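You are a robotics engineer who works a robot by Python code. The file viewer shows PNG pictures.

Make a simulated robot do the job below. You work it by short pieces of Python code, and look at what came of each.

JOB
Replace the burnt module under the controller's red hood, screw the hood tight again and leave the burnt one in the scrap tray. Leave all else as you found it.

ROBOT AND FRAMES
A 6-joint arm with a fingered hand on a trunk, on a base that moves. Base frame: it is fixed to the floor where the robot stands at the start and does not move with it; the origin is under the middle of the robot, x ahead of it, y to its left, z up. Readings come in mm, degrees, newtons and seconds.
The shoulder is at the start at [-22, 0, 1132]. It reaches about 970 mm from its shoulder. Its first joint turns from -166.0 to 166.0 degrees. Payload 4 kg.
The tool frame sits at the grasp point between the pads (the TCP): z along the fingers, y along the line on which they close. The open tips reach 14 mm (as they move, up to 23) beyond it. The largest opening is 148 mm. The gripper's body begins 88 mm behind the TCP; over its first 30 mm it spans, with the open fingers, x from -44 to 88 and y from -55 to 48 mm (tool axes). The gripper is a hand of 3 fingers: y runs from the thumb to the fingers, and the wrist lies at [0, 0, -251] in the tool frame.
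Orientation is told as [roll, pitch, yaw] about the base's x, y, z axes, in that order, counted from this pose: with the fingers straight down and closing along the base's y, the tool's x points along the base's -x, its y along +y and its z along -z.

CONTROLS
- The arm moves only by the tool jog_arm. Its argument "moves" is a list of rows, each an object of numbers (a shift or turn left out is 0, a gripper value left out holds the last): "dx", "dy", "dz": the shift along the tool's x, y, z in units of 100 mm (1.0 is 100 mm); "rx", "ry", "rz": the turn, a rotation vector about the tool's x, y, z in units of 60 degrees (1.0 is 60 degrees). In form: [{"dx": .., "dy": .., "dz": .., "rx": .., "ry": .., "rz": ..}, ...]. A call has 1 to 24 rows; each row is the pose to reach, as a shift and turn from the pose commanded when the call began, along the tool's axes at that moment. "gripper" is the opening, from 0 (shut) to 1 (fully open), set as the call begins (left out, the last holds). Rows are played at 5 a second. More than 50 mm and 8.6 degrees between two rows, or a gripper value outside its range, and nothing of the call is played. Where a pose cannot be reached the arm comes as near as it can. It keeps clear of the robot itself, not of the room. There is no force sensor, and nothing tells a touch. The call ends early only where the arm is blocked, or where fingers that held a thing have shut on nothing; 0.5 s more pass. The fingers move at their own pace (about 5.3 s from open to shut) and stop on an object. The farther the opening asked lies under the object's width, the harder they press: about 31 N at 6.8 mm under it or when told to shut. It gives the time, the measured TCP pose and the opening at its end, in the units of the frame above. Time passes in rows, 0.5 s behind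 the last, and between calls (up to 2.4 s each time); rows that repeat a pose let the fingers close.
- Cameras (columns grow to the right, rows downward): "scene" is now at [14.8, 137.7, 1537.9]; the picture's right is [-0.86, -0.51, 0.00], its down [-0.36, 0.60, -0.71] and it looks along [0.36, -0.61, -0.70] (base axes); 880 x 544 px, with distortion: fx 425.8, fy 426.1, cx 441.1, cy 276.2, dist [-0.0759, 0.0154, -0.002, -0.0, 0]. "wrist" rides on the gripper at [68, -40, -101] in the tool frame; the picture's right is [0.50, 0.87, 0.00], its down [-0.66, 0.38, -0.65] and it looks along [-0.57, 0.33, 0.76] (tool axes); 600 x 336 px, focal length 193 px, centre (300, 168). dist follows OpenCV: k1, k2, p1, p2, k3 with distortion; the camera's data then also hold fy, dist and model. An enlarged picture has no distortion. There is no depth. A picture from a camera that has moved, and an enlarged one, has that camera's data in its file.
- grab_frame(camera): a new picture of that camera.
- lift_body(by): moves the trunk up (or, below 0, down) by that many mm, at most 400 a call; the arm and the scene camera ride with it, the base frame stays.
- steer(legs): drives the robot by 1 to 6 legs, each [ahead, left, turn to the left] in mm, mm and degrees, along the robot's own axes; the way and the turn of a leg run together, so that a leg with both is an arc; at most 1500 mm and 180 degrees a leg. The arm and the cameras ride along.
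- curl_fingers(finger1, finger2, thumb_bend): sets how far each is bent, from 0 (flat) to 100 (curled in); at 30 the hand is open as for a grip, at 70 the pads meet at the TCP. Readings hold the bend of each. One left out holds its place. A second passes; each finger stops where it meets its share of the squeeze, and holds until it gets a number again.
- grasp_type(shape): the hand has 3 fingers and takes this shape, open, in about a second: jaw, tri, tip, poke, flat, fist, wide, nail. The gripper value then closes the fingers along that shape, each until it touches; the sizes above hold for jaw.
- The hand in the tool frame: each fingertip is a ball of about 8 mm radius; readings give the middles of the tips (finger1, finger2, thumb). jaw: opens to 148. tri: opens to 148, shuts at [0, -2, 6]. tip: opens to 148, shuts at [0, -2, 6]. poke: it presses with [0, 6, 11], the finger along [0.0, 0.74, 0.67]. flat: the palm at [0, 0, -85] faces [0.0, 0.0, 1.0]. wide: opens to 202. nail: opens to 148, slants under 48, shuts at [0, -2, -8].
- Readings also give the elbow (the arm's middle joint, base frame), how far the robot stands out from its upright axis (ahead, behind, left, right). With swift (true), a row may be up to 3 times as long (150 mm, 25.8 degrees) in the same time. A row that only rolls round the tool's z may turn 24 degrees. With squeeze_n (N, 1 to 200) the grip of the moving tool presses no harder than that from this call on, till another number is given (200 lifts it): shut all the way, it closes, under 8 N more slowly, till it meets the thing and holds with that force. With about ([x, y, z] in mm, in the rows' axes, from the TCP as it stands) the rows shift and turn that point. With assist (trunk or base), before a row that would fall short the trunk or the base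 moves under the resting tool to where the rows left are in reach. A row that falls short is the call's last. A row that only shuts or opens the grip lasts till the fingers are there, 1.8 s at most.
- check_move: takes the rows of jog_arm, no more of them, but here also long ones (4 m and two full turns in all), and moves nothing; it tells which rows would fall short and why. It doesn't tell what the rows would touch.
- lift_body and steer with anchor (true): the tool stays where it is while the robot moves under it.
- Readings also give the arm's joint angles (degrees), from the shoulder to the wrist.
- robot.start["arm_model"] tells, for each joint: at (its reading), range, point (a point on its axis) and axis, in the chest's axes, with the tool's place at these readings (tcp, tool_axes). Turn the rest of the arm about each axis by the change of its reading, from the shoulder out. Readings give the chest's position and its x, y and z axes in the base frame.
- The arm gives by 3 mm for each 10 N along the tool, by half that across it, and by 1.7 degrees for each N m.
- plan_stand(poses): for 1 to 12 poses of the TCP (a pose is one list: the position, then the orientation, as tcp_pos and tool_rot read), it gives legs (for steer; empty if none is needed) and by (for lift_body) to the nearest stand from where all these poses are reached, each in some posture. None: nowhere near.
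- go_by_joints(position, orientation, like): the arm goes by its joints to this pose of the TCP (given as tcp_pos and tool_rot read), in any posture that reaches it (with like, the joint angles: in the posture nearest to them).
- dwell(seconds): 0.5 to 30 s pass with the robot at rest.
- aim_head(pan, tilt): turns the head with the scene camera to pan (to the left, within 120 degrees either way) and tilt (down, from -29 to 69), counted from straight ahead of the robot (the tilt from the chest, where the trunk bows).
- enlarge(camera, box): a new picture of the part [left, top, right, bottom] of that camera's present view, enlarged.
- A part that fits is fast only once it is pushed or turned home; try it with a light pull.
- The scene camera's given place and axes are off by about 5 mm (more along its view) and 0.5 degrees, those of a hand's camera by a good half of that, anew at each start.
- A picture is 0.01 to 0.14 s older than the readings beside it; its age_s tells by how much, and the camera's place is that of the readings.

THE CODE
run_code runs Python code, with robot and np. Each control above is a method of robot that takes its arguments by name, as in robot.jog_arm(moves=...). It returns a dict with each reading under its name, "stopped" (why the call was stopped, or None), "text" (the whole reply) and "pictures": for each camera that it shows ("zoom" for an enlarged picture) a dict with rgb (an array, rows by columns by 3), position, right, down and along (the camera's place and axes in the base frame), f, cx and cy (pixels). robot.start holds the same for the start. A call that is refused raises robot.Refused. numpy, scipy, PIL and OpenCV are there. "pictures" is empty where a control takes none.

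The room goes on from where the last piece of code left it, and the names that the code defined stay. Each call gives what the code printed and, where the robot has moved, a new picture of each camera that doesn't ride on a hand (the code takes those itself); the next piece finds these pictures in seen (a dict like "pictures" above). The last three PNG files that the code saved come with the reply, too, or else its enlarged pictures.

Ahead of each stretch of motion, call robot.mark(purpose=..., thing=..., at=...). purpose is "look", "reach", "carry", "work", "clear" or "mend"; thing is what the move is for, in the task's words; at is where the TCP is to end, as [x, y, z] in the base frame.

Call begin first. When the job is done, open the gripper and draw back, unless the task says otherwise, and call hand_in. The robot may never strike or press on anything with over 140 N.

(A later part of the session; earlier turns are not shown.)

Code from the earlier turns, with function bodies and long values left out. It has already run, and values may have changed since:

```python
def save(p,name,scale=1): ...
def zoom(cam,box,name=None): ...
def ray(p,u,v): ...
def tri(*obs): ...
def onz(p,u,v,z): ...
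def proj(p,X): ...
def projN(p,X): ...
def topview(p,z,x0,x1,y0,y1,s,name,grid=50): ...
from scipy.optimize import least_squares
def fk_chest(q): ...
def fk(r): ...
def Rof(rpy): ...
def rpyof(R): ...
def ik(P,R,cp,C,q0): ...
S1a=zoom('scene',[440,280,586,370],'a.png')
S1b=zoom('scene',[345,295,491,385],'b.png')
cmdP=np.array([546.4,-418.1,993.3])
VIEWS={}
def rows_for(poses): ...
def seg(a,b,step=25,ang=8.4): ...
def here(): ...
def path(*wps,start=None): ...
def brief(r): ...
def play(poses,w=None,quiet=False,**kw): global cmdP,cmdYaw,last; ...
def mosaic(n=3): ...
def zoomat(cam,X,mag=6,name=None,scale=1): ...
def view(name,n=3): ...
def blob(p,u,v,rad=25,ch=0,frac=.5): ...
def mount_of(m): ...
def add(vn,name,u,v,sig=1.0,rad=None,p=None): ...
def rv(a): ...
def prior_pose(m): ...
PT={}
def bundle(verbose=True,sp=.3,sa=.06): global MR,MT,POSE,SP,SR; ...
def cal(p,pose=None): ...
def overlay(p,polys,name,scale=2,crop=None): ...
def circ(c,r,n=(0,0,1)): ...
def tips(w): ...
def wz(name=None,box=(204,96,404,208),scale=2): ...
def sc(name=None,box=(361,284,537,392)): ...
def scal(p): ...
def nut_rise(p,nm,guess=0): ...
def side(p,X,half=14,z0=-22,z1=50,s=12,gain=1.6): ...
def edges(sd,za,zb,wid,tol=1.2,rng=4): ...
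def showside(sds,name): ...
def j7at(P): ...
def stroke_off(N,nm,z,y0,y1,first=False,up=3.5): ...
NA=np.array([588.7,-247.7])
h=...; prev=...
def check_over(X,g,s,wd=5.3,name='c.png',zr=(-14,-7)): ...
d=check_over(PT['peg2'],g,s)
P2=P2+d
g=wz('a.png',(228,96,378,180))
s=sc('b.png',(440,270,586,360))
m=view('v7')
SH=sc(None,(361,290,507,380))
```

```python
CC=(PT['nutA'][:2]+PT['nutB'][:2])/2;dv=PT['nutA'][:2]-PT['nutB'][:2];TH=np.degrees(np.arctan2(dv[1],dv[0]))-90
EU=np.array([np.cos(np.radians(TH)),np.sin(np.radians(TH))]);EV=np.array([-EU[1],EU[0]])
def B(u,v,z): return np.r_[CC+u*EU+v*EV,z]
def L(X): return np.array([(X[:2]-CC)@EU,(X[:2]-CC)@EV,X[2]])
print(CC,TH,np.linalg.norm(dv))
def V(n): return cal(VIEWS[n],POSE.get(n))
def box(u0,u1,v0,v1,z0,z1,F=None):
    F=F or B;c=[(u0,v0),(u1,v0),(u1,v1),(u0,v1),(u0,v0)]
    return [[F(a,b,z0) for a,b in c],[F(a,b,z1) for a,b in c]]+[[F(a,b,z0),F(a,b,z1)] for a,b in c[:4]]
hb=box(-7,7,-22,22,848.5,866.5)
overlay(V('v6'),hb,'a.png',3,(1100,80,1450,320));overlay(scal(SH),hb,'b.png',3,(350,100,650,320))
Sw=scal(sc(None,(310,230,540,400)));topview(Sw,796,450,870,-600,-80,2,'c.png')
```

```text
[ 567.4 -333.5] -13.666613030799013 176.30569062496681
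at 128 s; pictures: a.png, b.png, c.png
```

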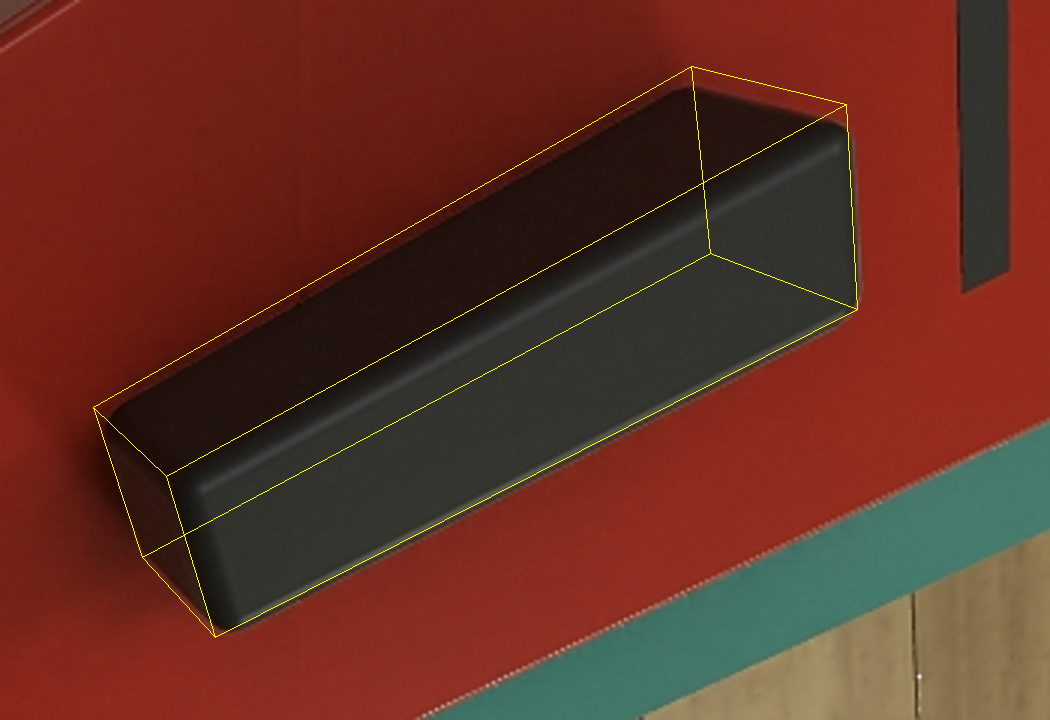

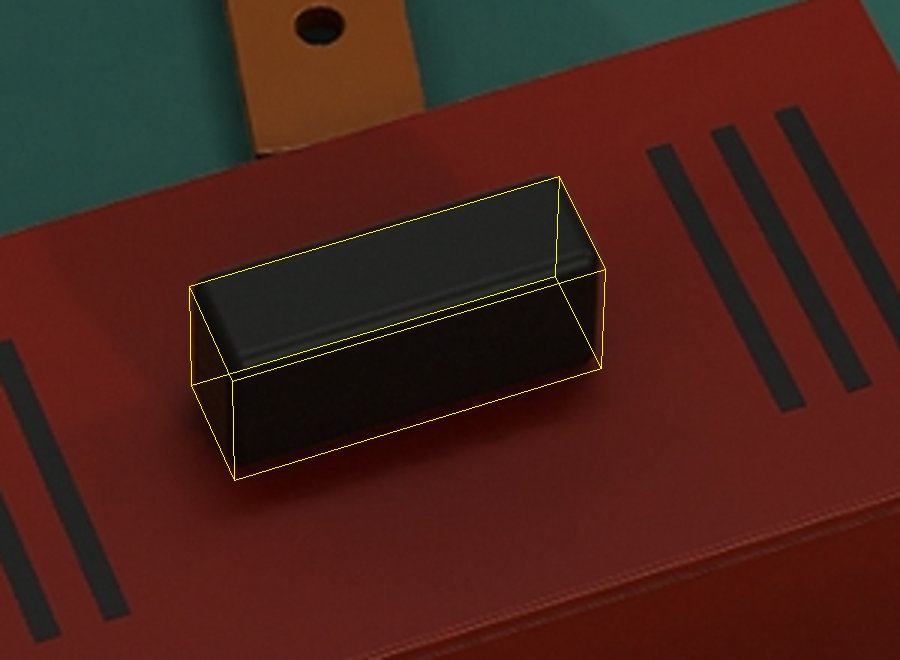

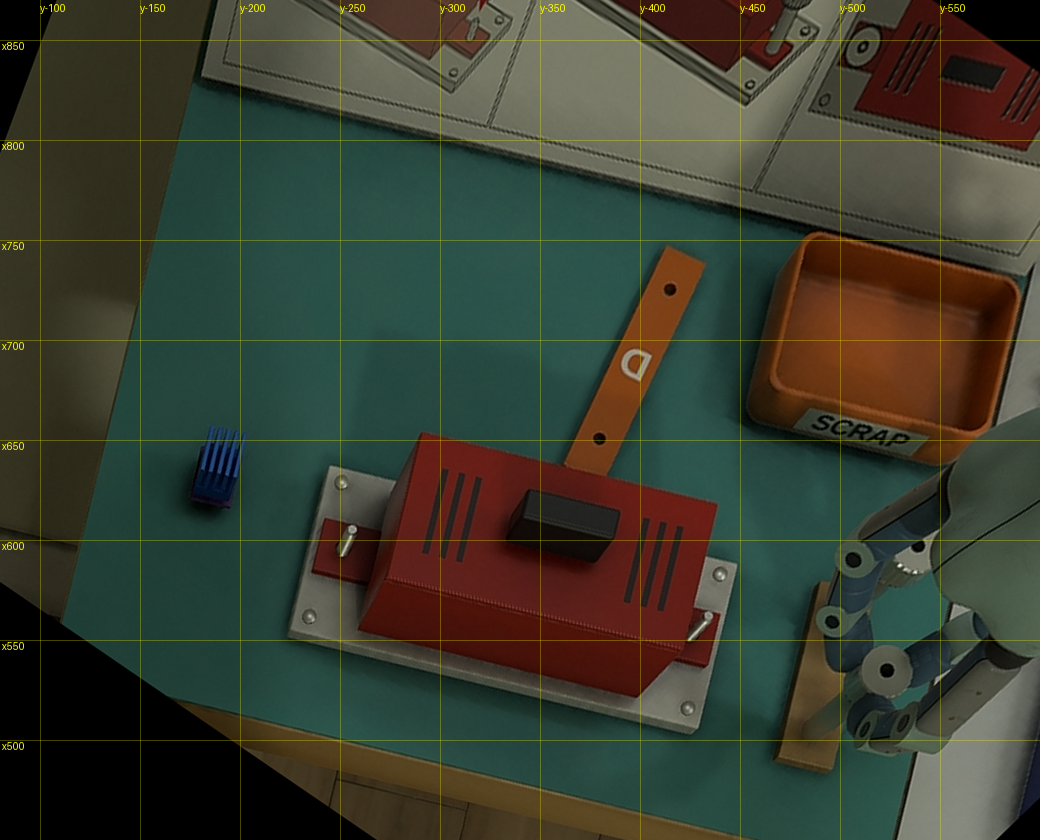

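```python
print(tri((V('v3'),762,717),(V('v4'),1037,771),(V('v6'),785,560)), tri((V('v3'),1397,86),(V('v7'),1004,38),(V('v2'),791,516),(scal(S1a),659,380)))
P2=cmdP[:2].copy()
robot.mark(purpose='clear',thing='left thumb nut on its peg',at=[*map(float,P2),892])
r=play([here()]+path([*P2,892,16.4,11]),w=44)
YH=TH-30
robot.mark(purpose='reach',thing="red hood's handle",at=B(-5,0,868).tolist())
r=play(path([510,-462,906,9],[*B(-5,-15,906),YH+7,25],[*B(-5,0,893),YH]))
m=view('v8');save(m,'a.png');s=sc('b.png')
```

```text
(array([ 536.3, -106. ,  796.3]), [1.0, 0.8, 0.2]) (array([ 435.8, -522.3,  796.9]), [0.8, 0.2, 1.3, 0.8])
t 130.4 cmd [ 501.7 -482.7  892.    16.4] tcp [500.2, -482.8, 893.0] [0.0, 0.2, 16.7] fk [ 501.7 -482.4  892.9] w 45.4 j7 -145.9 tips [[26.1, 14.7, 5.9], [-25.8, 14.4, 5.7], [-0.1, -30.0, 5.4]] bend [58.0, 58.0, 58.0] chest [47.6, -194.5, 1136.5]  
t 132.9 cmd [ 562.6 -332.3  893.   -43.7] tcp [562.2, -330.8, 893.2] [0.1, -0.1, -43.6] fk [ 561.4 -331.1  892.8] w 45.4 j7 -64.7 tips [[26.1, 14.7, 5.9], [-25.8, 14.4, 5.7], [-0.1, -30.0, 5.4]] bend [58.0, 58.0, 58.0] chest [47.7, -194.7, 1136.5]
at 133 s; pictures: scene, a.png, b.png
```

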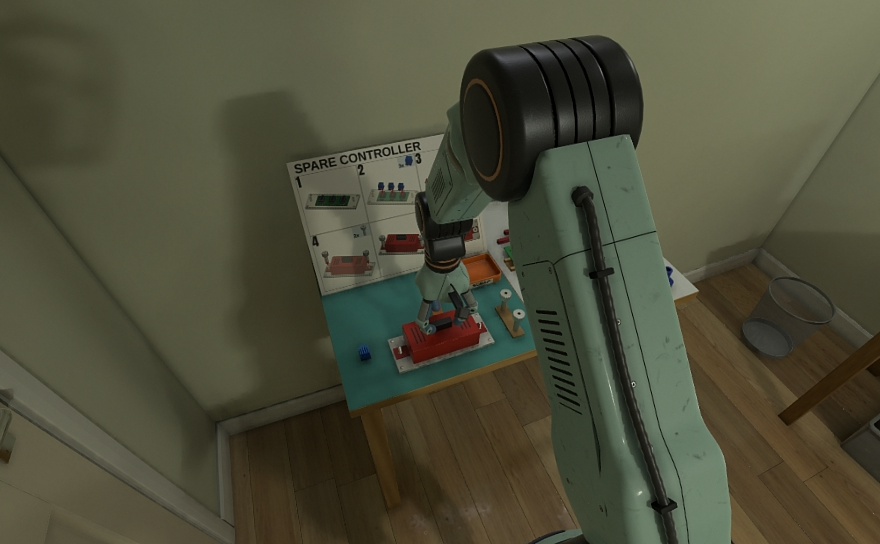

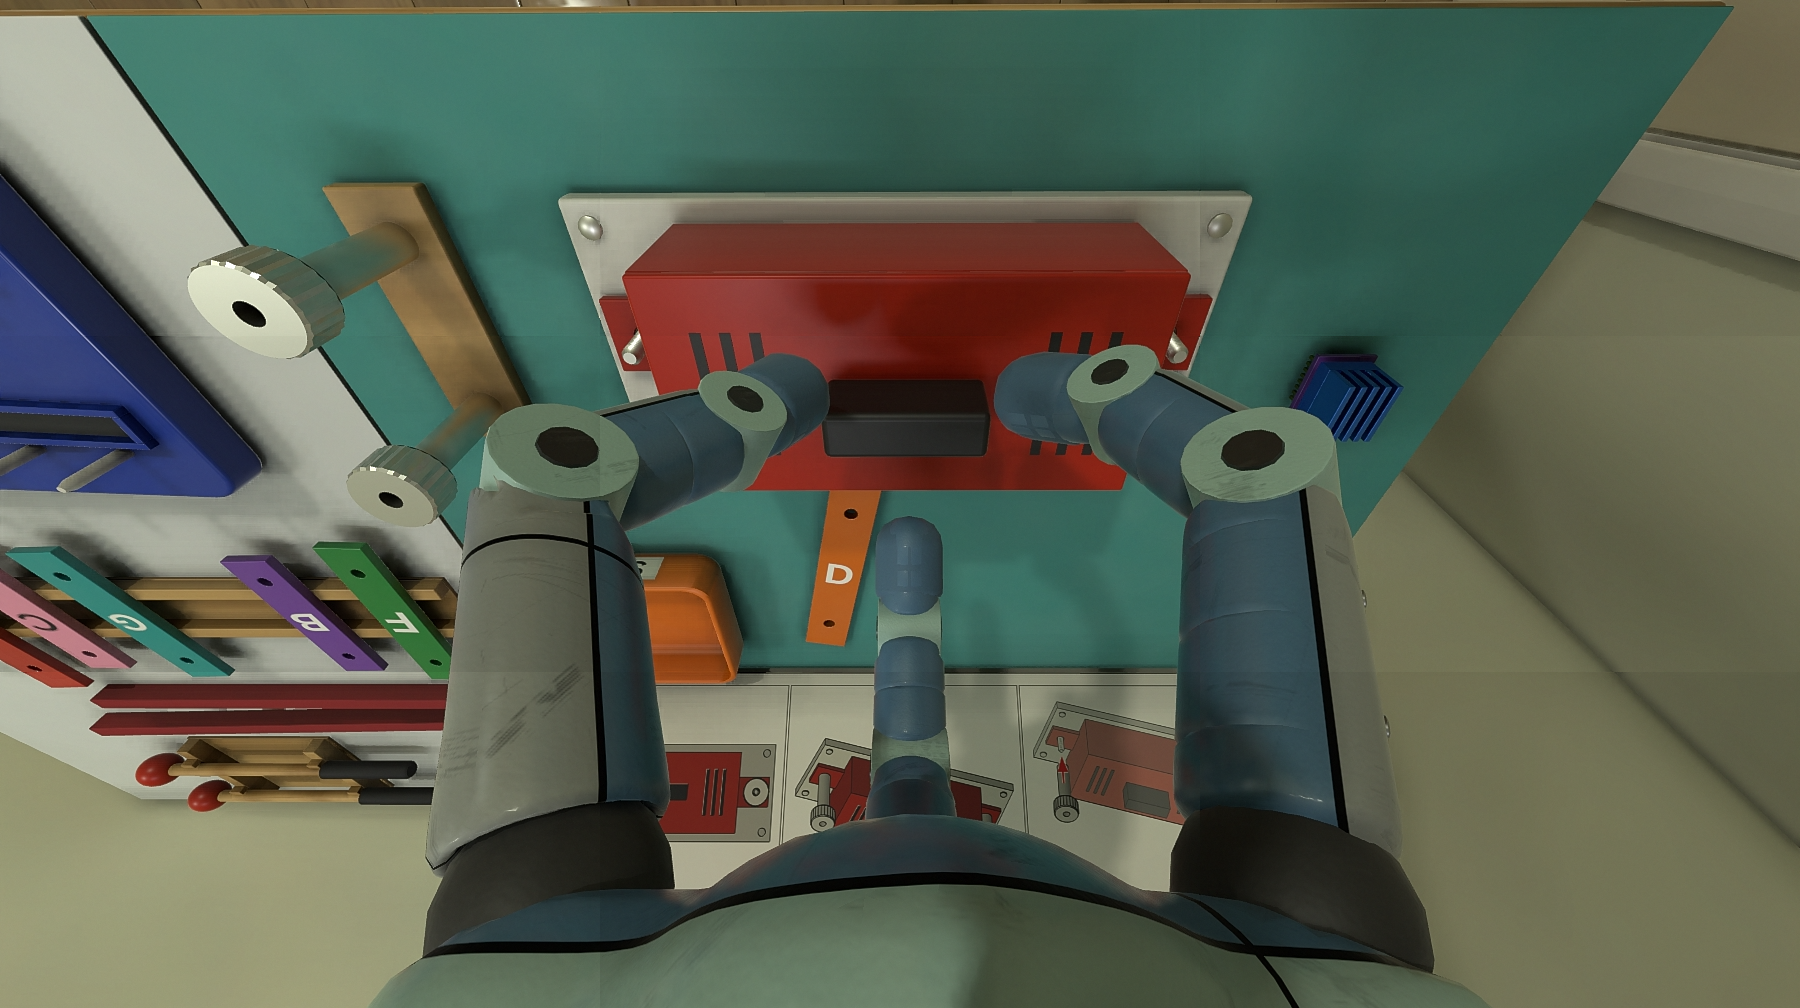

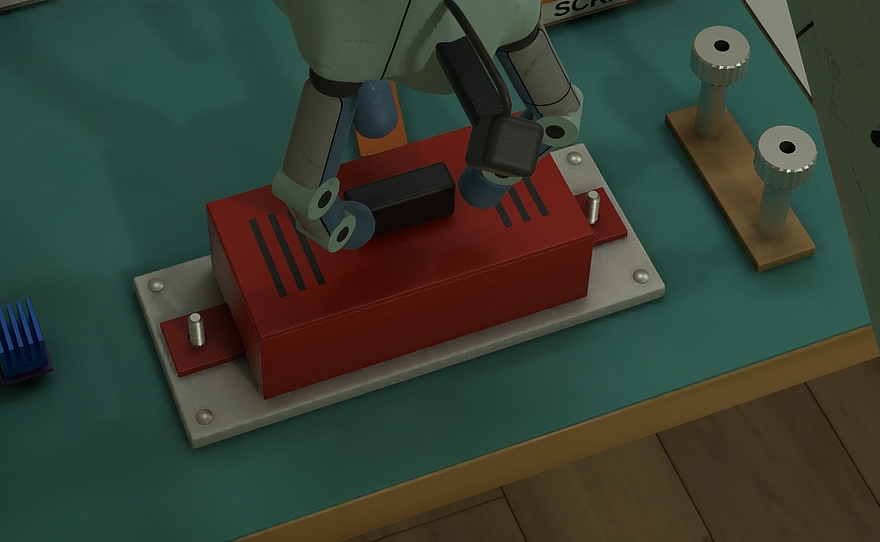

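```python
S8=s
for name,u,v,rad in [('nA2',249,314,30),('nB2',391,500,22),('D1',850,514,14),('D2',829,623,12)]: add('v8',name,u,v,.7,rad)
for name,u,v in [('riv-+',590,227.5),('riv++',1219.5,225.5),('hood-+',623,274),('hood++',1191,273),('hood+-',1123,489),('studB',629,358),('studA',1180,357)]: add('v8',name,u,v,1.2)
for name,u,v,rad in [('nA2',787,147,18),('nB2',721,45,18)]: add('S',name,u,v,.7,rad,p=S8)
for name,u,v in [('riv+-',155.5,285),('riv++',204,416.5),('riv--',574.5,158),('studB',593.5,195),('studA',194.5,317)]: add('S',name,u,v,1.2,p=S8)
bundle(False)
for k in ['nA2','nB2','studA','studB','nutA','nutB','riv++','riv+-','riv-+','riv--']: print(k,PT[k],L(PT[k]))
print(POSE['v8'][0]-cmdP)
SPz8=wz(None,(400,104,500,160))
r=play(path([*B(-5,-.7,880),YH,13],[*B(-5,-.7,868),YH,6]))
r=play([here()],w=0)
m=view('v9');save(m,'a.png');S9=sc('b.png');save(SPz8,'c.png',2)
```

```text
mount [-0.59 -2.4  -0.43 -0.18 -0.18  0.03] [0.3  0.32 2.73 0.08 0.09 0.1 ] scene [ 2.31 -1.7  -2.41  0.2   0.14 -0.47] rms 0.5803166810496205
res ('v2', 'woodNL') [-0.62  2.83]
res ('S', 'hood++') [-0.72  3.07]
nA2 [ 501.7 -482.5  858. ] [ -28.6 -160.4  858. ]
nB2 [ 559.7 -496.9  858. ] [  31.1 -160.6  858. ]
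studA [ 589.1 -248.1  823.2] [  0.9  88.  823.2]
studB [ 546.8 -419.8  823.9] [  0.4 -88.7 823.9]
nutA [ 588.2 -248.1  864.2] [  0.   87.9 864.2]
nutB [ 546.6 -419.2  864.7] [  0.  -88.2 864.7]
riv++ [ 557.5 -232.4  805.1] [-33.6  95.8 805.1]
riv+- [ 623.  -248.3  805.7] [ 33.9  95.9 805.7]
riv-+ [ 511.8 -419.   806.3] [-33.8 -96.2 806.3]
riv-- [ 577.8 -435.   805.9] [ 34.  -96.2 805.9]
[-0.3  1.  -0.3]
t 134.0 cmd [ 562.4 -333.   868.   -43.7] tcp [561.3, -332.9, 869.3] [0.1, -0.3, -43.6] fk [ 562.6 -332.   869. ] w 45.4 j7 -65.2 tips [[26.1, 14.7, 5.9], [-25.8, 14.4, 5.7], [-0.1, -30.0, 5.4]] bend [58.0, 58.0, 58.0] chest [47.8, -194.6, 1136.5]  
t 136.3 cmd [ 562.4 -333.   868.   -43.7] tcp [561.5, -333.0, 869.2] [0.1, -0.2, -43.8] fk [ 562.8 -333.   869.1] w 16.5 j7 -65.1 tips [[6.1, -1.2, 1.7], [-15.4, 9.3, 5.7], [0.4, -9.8, 3.7]] bend [73.0, 65.0, 66.0] chest [47.8, -194.6, 1136.5]
at 136 s; pictures: scene, a.png, b.png, c.png
```

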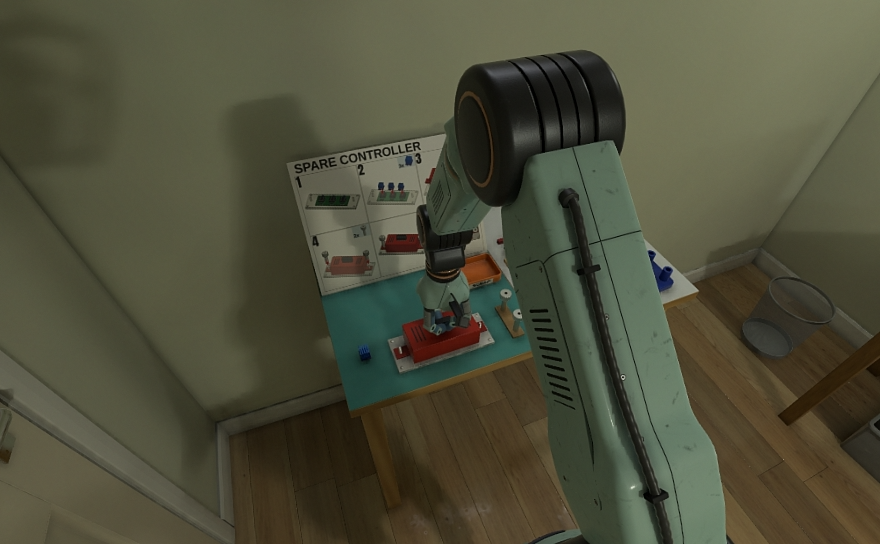

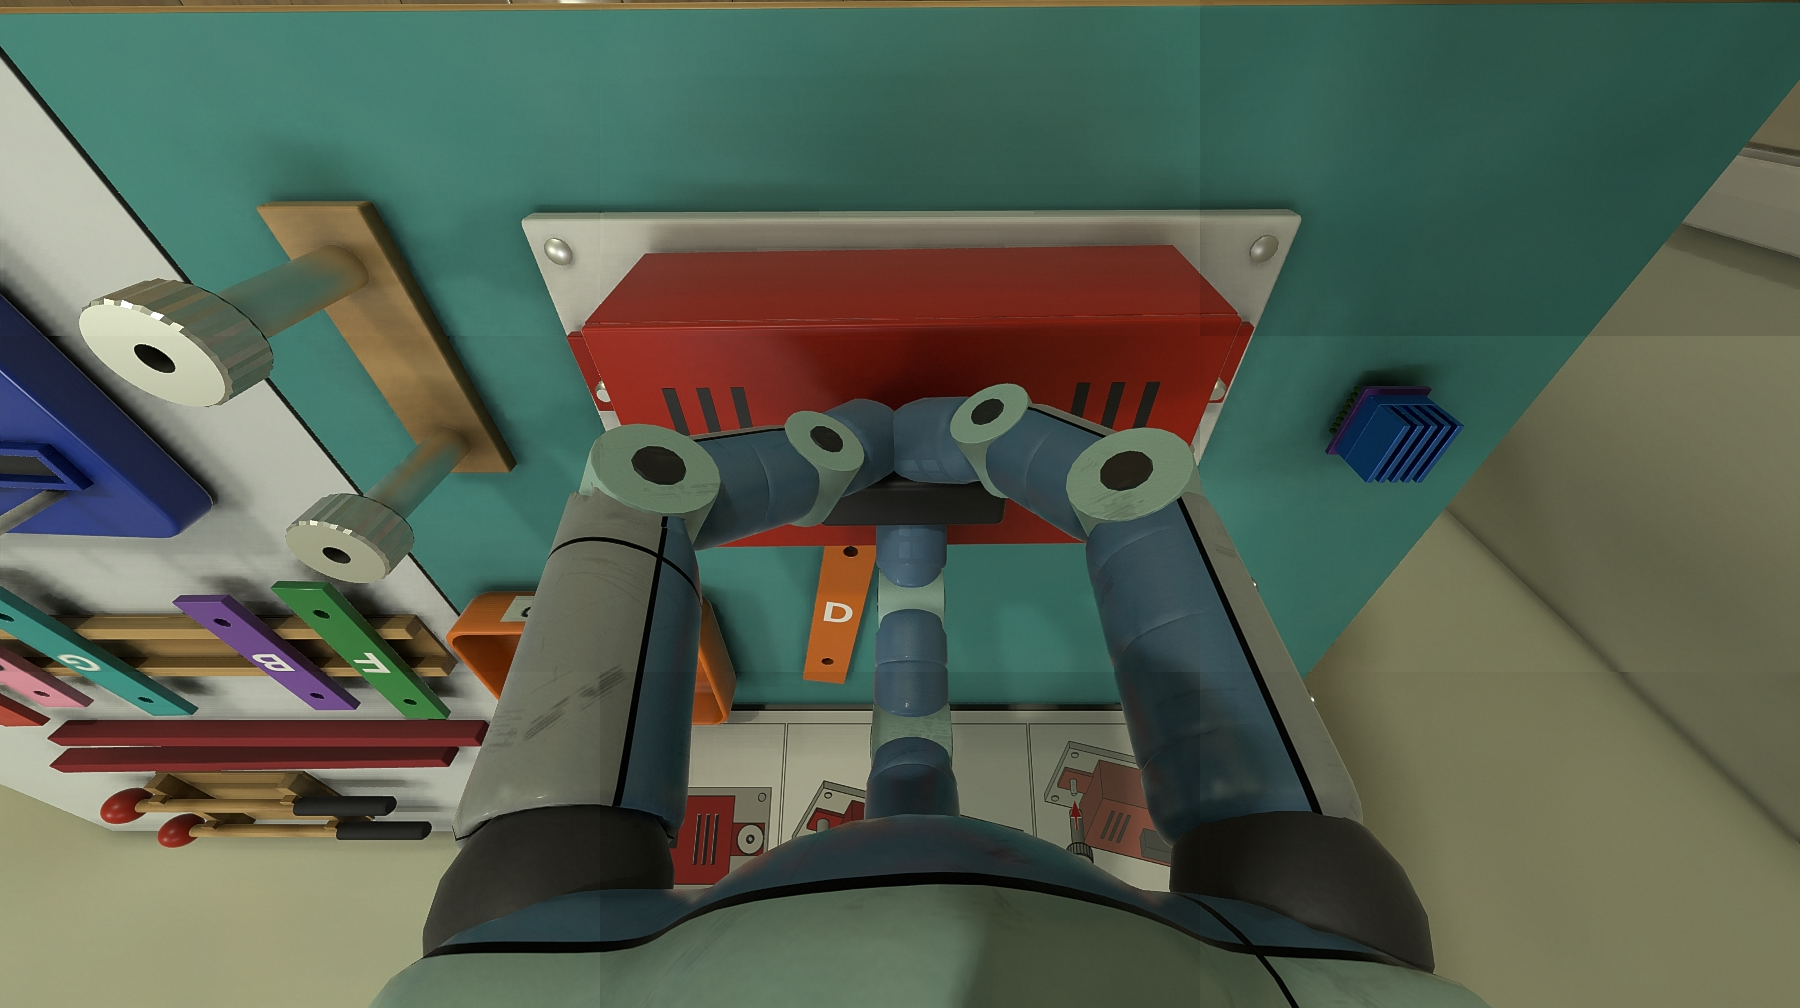

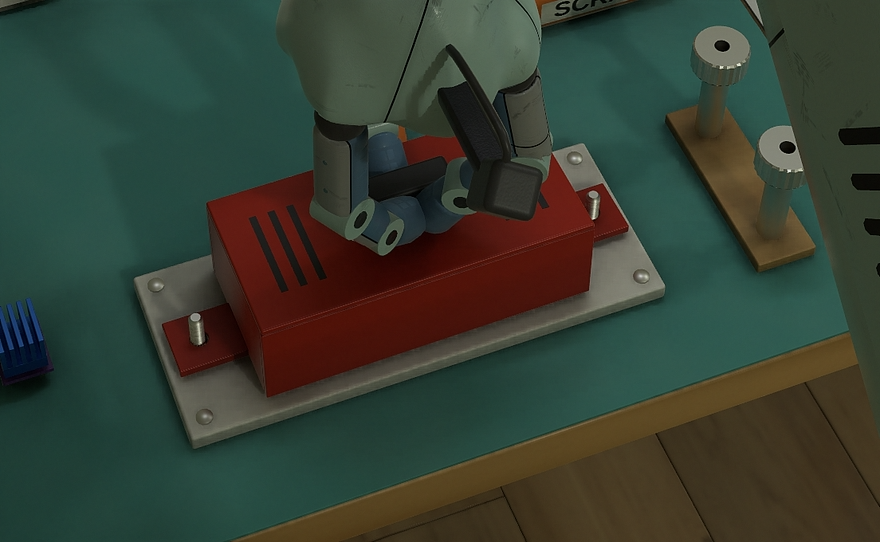

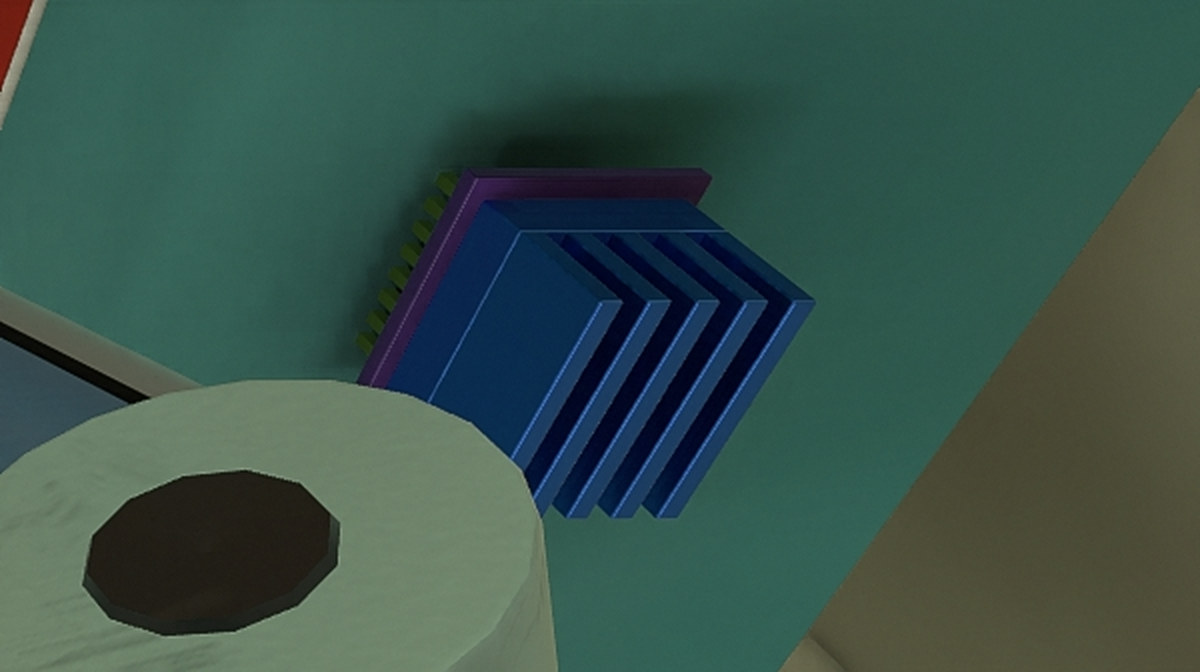

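```python
g=wz('a.png',(253,124,353,180));s=sc('b.png',(405,305,478,350))
m=VIEWS['v9']
for name,u,v,rad in [('nA2',154,358,36),('nB2',336,555,26),('D2',827,661,12)]: add('v9',name,u,v,.7,rad)
for name,u,v in [('riv-+',558,251.5),('riv++',1263.5,249)]: add('v9',name,u,v,1.2)
bundle(False);print(POSE['v9'][0]-cmdP)
def fit_rigid(obs,x0=None,sig=None):
    # obs: (pic, model point in local coords, u, v); returns shift (u,v,z) and rotation (deg about u,v,z) about pivot
    def F(x,P,piv):
        Q=rv(x[3:])@(np.array(P,float)-piv)+piv+x[:3];return B(*Q)
    piv=np.array([0,0,807.])
    f=lambda x:np.concatenate([(proj(p,F(x,P,piv))-[u,v]) for p,P,u,v in obs])
    s=least_squares(f,np.zeros(6) if x0 is None else x0);return s.x,s.fun
for k in ['hood++','hood+-','hood-+','hood--']: print(k,L(PT[k]))
print(L(tri((V('v8'),672,224),(scal(S8),587,297))[0]),L(tri((V('v8'),1139,222),(scal(S8),265,399))[0]))
HM={'nL':[-35,70.6,848.8],'nR':[-35,-70.9,849.2],'fL':[35,70.6,848.4],'fR':[35,-70.9,848.4],'bL':[-35,70.6,805],'bR':[-35,-70.9,805]}
print(fit_rigid([(V('v8'),HM['nL'],1191,273),(V('v8'),HM['nR'],623,274),(V('v8'),HM['bL'],1139,222),(V('v8'),HM['bR'],672,224),(scal(S8),HM['fL'],206,204),(scal(S8),HM['nL'],261,335),(scal(S8),HM['nR'],594,234),(scal(S8),HM['bL'],265,399),(scal(S8),HM['bR'],587,297)]))
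print(fit_rigid([(V('v9'),HM['nL'],1240,317),(V('v9'),HM['nR'],583,327),(V('v9'),HM['bL'],1173,245),(V('v9'),HM['bR'],645,253),(scal(S9),HM['fL'],206,202),(scal(S9),HM['nL'],262,330),(scal(S9),HM['nR'],594,224),(scal(S9),HM['bL'],268,396),(scal(S9),HM['bR'],588,291)]))
```

```text
mount [-0.67 -2.3  -0.49 -0.17 -0.18  0.01] [0.29 0.31 2.73 0.07 0.09 0.1 ] scene [ 2.49 -1.67 -2.82  0.22  0.15 -0.48] rms 0.5742016525429929
res ('v2', 'woodNL') [-0.61  2.85]
res ('S', 'hood++') [-0.73  3.11]
[0.  0.1 0.4]
hood++ [-34.7  70.3 849.1]
hood+- [ 34.7  70.6 848.6]
hood-+ [-34.5 -70.6 849.2]
hood-- [ 34.9 -70.9 848.3]
[-34.2 -71.6 804.1] [-34.9  70.6 806. ]
(array([ 0.3, -0. , -0.2,  0.1,  0.1, -0. ]), array([ 0.7,  0.7, -1.5,  1. , -1.2, -0.1,  2.4, -1.3,  0.7, -1.2, -0.3,
        2.2,  0.6, -1.1, -0.2,  0.7, -0.3,  0.1]))
(array([ 0.5, -0.6,  0.9,  0.1,  2. ,  0.7]), array([ 1.1,  1.5, -1.8,  1. , -1.5, -0.1,  2.3, -0.3,  0.4, -0.2,  0.3,
        1.9,  0.6,  0.3, -0.4,  1.4,  0.1,  0.4]))
at 136 s; pictures: a.png, b.png
```

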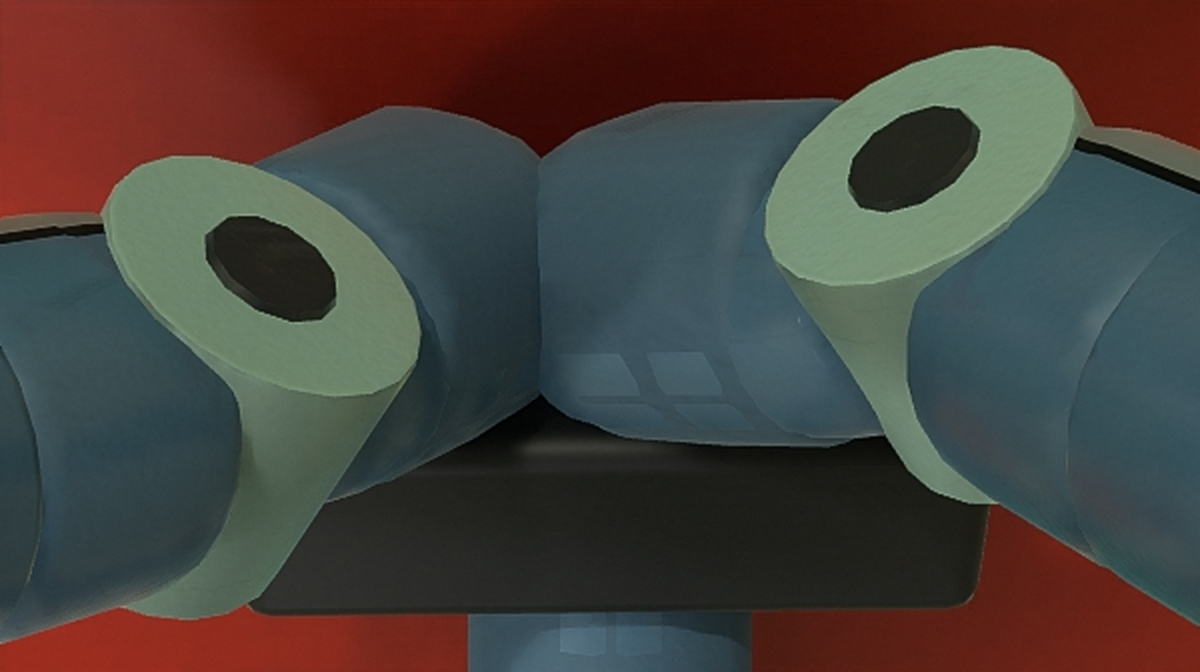

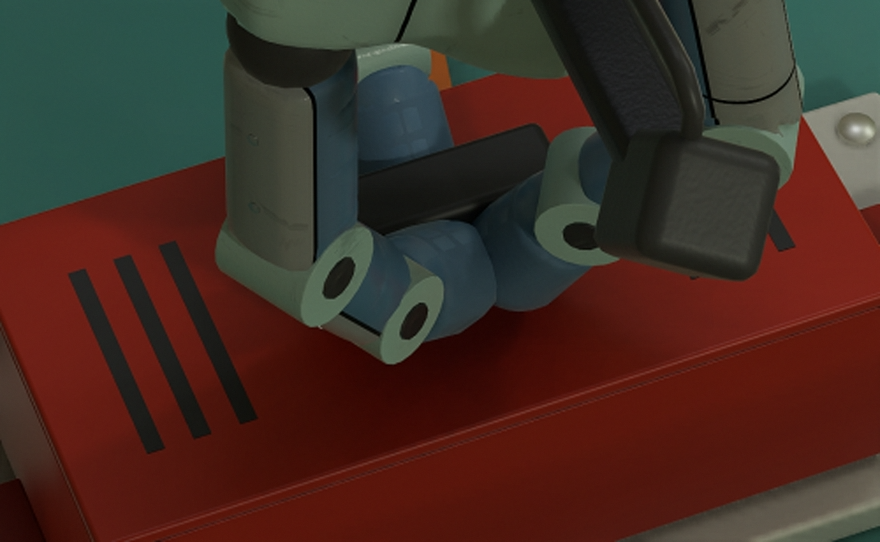

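```python
robot.mark(purpose='carry',thing='red hood to the free spot on the mat',at=B(143,99,860).tolist())
r=play(path([*B(-5.5,-.5,880),YH,3]))
m=view('v10');save(m,'a.png');S10=sc('b.png')
```

```text
t 137.6 cmd [ 562.  -332.7  880.   -43.7] tcp [563.5, -332.0, 879.7] [0.1, -0.2, -43.8] fk [ 562.6 -332.5  880.5] w 16.4 j7 -64.9 tips [[6.4, -2.1, 1.6], [-15.3, 8.4, 5.1], [0.4, -9.8, 3.7]] bend [73.0, 65.0, 66.0] chest [47.7, -194.6, 1136.5]
at 138 s; pictures: scene, a.png, b.png
```

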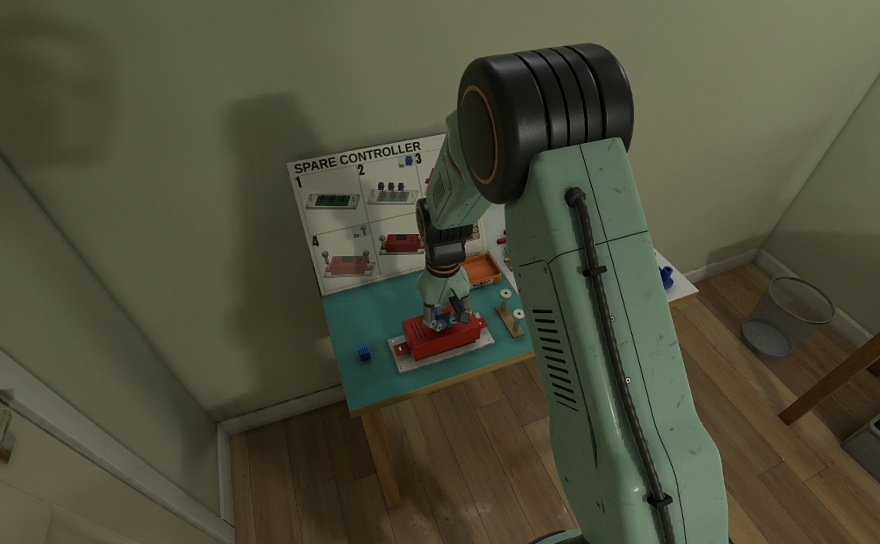

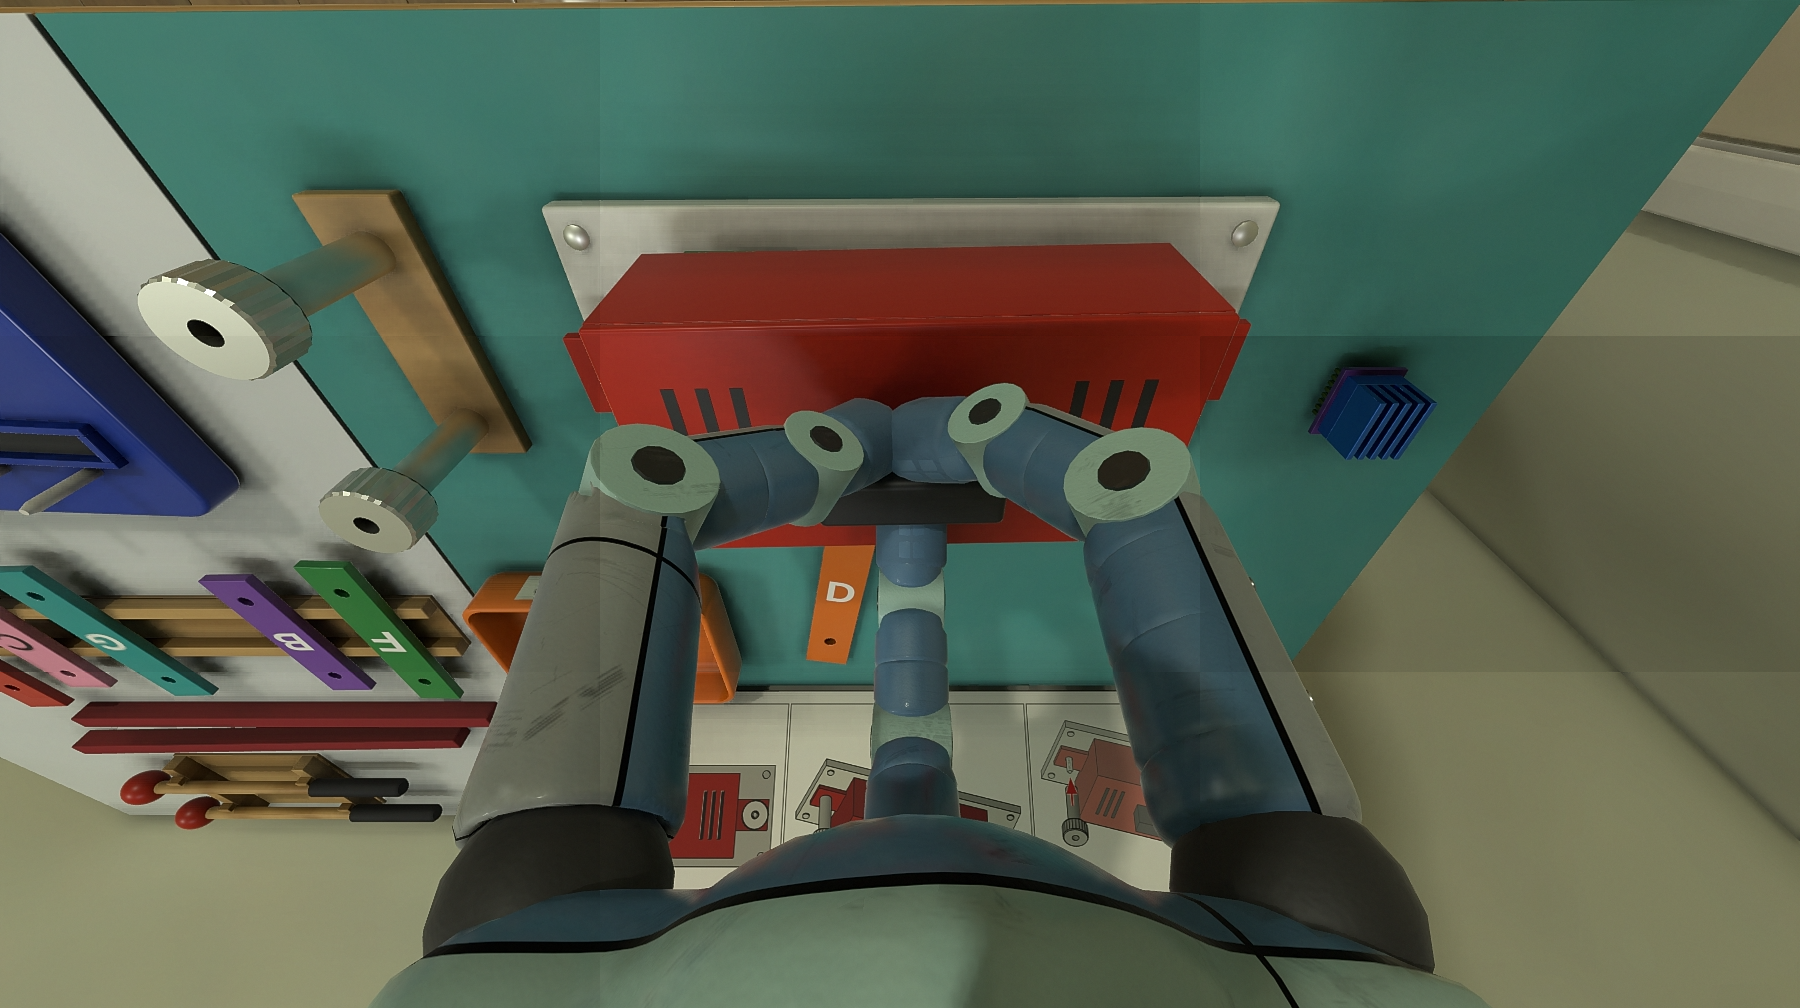

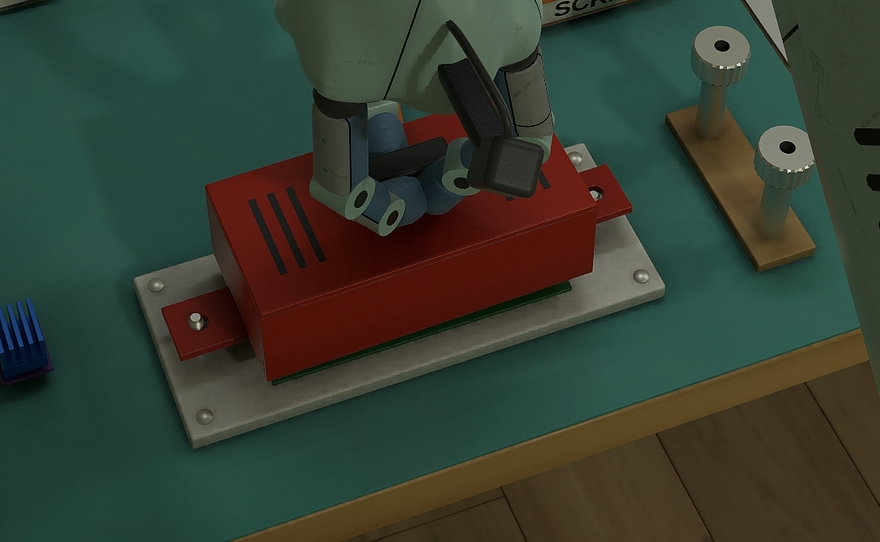

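```python
r=play(path([*B(-5.5,-.5,890),YH,5],[*B(-5.5,-.5,920),YH,10],[*B(5,6,926),YH,15],[*B(125,87,924),YH,25],[*B(141,98,908),YH,25],[*B(143,99,874),YH,12],[*B(143,99,860.3),YH,3.5]))
m=view('v11');save(m,'a.png');S11=sc('b.png',(330,240,506,348));S11b=sc('c.png',(392,312,490,372))
```

```text
t 142.1 cmd [ 729.8 -271.1  860.3  -43.7] tcp [729.8, -271.4, 861.1] [-0.1, 0.0, -43.7] fk [ 730.3 -271.4  861.3] w 16.1 j7 -53.5 tips [[6.7, -4.0, 1.2], [-10.5, 10.2, 3.7], [0.1, -11.1, 3.0]] bend [73.0, 67.0, 66.0] chest [47.8, -194.6, 1136.5]
at 142 s; pictures: scene, a.png, b.png, c.png
```

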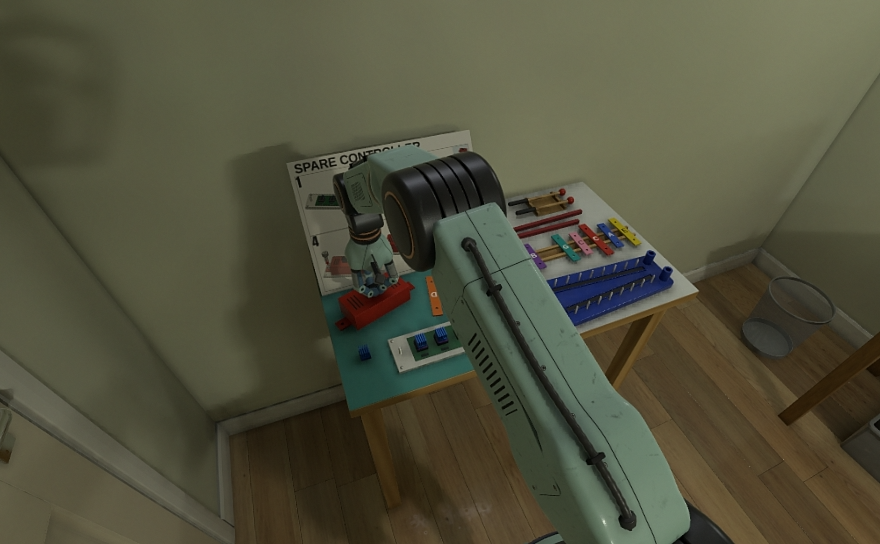

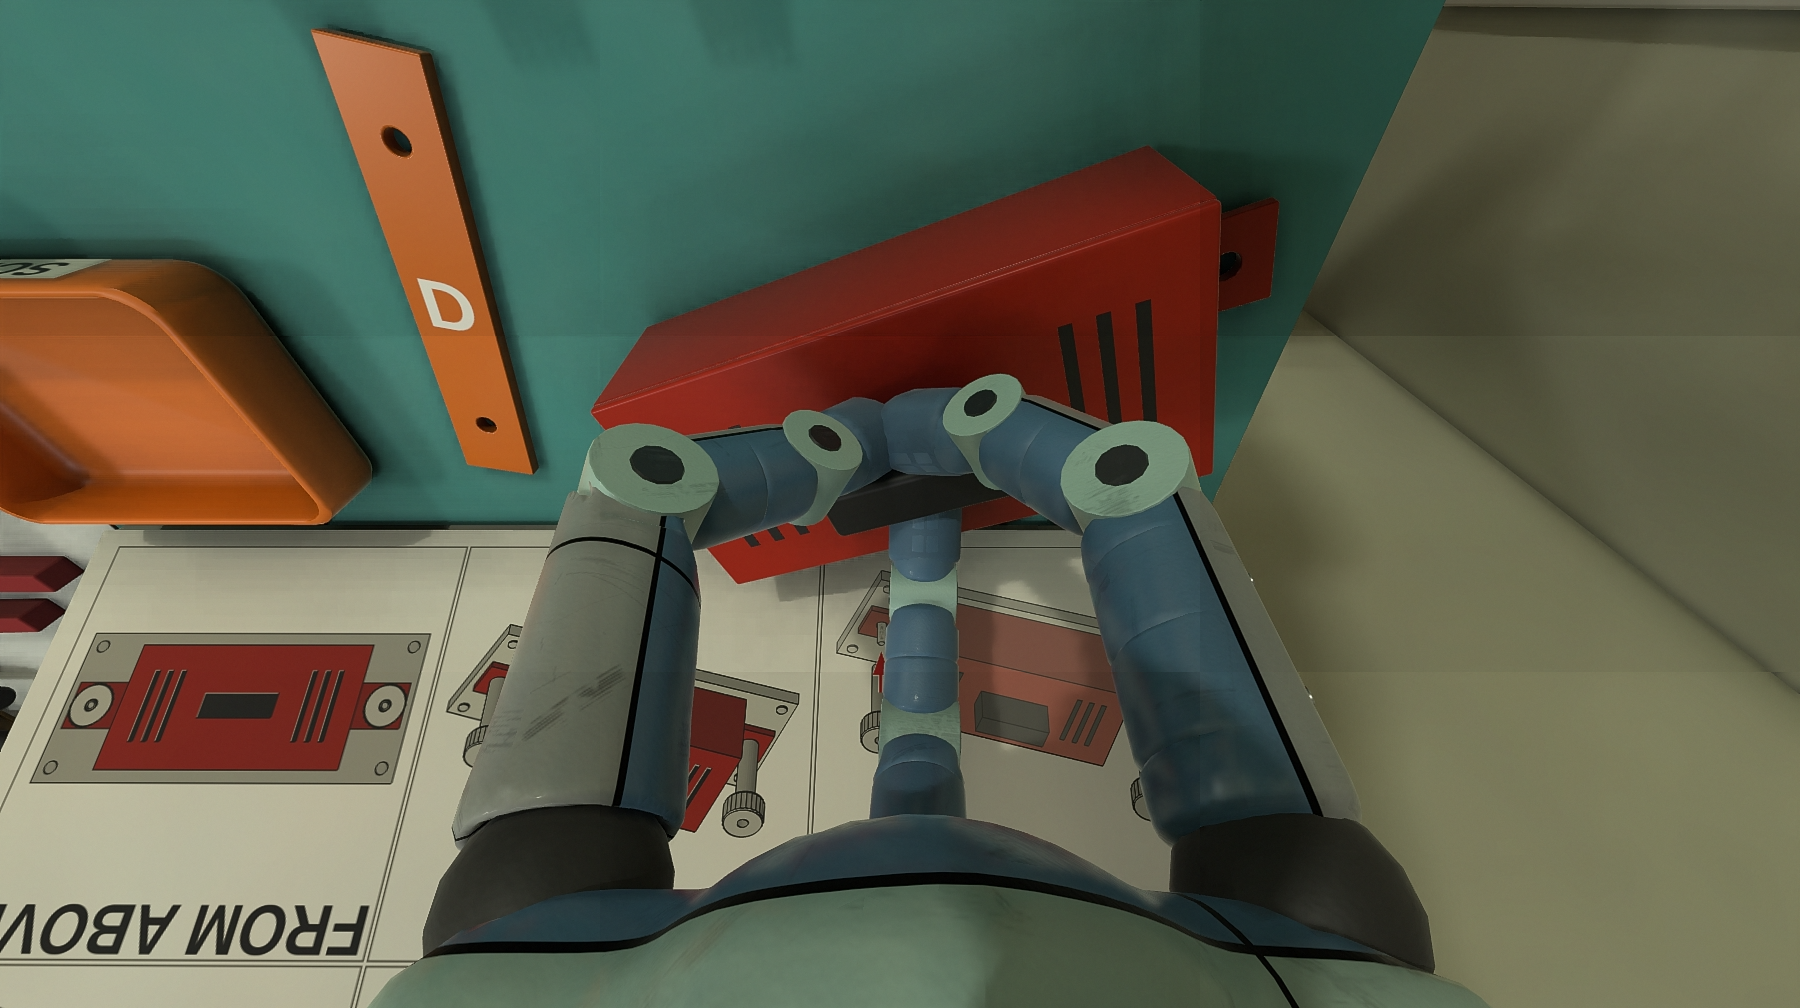

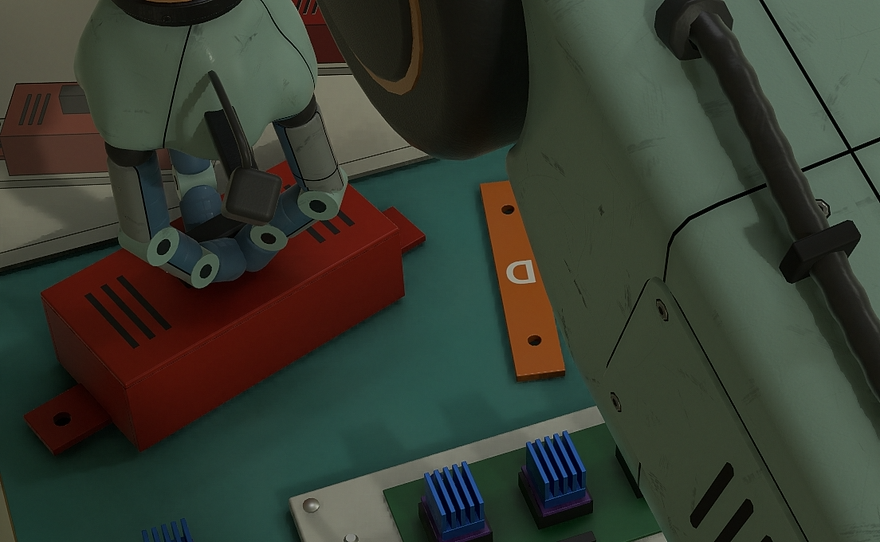

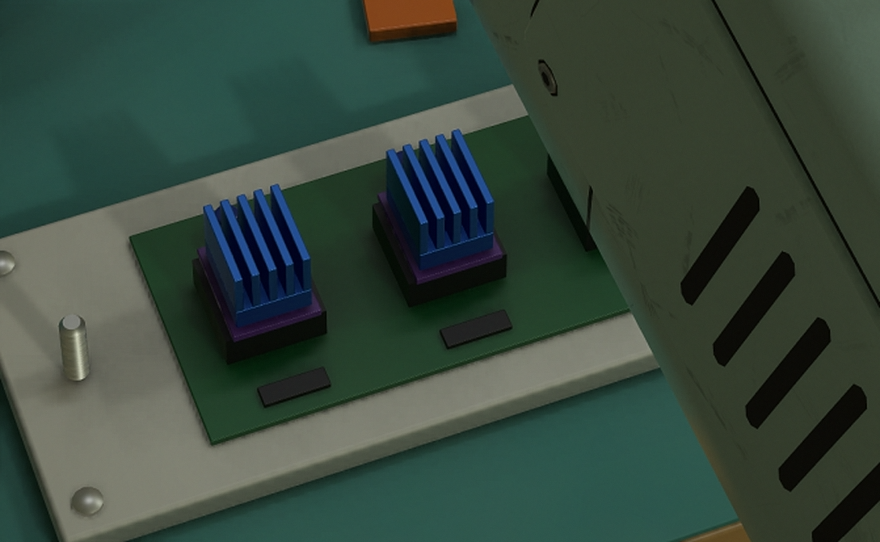

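```python
for name,u,v,rad in [('D1',398,141,30),('D2',486,424,20)]: add('v11',name,u,v,1,rad)
bundle(False);print(POSE['v11'][0]-cmdP)
HM={'nL':[-34.8,70.6,848.8],'nR':[-34.8,-70.8,848.8],'fL':[34.8,70.6,848.8],'fR':[34.8,-70.8,848.8],'bL':[-34.8,70.6,805],'bR':[-34.8,-70.8,805]}
x,res=fit_rigid([(V('v11'),HM['nL'],1221,201),(V('v11'),HM['nR'],591,411),(V('v11'),HM['bL'],1149,145),(V('v11'),HM['bR'],648,327),(V('v11'),HM['fL'],1212,473),(V('v11'),HM['fR'],739,584),(scal(S11),HM['fL'],40,294),(scal(S11),HM['nL'],125,385),(scal(S11),HM['nR'],399,226),(scal(S11),HM['bL'],140,451),(scal(S11),HM['bR'],405,294)],np.array([148,99,-8,0,0,15.]))
print(x,res)
print('poster',L(onz(V('v11'),450,524,797)))
# spare module corners
sp=cal(SPz8,POSE['v8']);ss=scal(S1b)
for nm,o in {'topNR':[(sp,301.5,150),(ss,150,345),(V('v9'),1411,426)],'topNL':[(sp,408,150),(ss,98,359),(V('v9'),1464,425)],'topFL':[(sp,338,259),(ss,83,307),(V('v9'),1421,482)],'pcbNR':[(sp,239,89),(ss,162,374)],'pcbNL':[(sp,356,89),(ss,100,392)]}.items():
    X,e=tri(*o);print(nm,L(X),e)
```

```text
mount [-0.69 -2.34 -0.48 -0.17 -0.16 -0.01] [0.26 0.3  2.73 0.07 0.08 0.08] scene [ 2.29 -1.7  -2.75  0.22  0.14 -0.5 ] rms 0.566856260375619
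res ('v2', 'woodNL') [-0.59  2.87]
res ('S', 'hood++') [-0.73  3.1 ]
[ 0.1 -0.2  0.4]
[145.2 100.1  -5.9   0.    2.5  19. ] [ 1.1  0.7 -0.1  1.2 -1.3  0.   0.  -0.2  0.6 -0.5 -0.1  0.5  0.5 -1.7
  0.4  0.1 -0.2  1.9  1.1  1.3 -0.1  1.5]
poster [217.6 -81.  797. ]
topNR [ 10.5 147.9 824.5] [0.8, 0.8, 0.8]
topNL [ 11.1 165.3 823.9] [0.3, 0.3, 0.0]
topFL [ 32.9 165.2 824.1] [0.3, 0.3, 0.1]
pcbNR [  9.3 145.9 806.5] [0.1, 0.1]
pcbNL [  9.8 167.1 806. ] [0.3, 0.3]
at 142 s; pictures: none, as the robot has not moved
```

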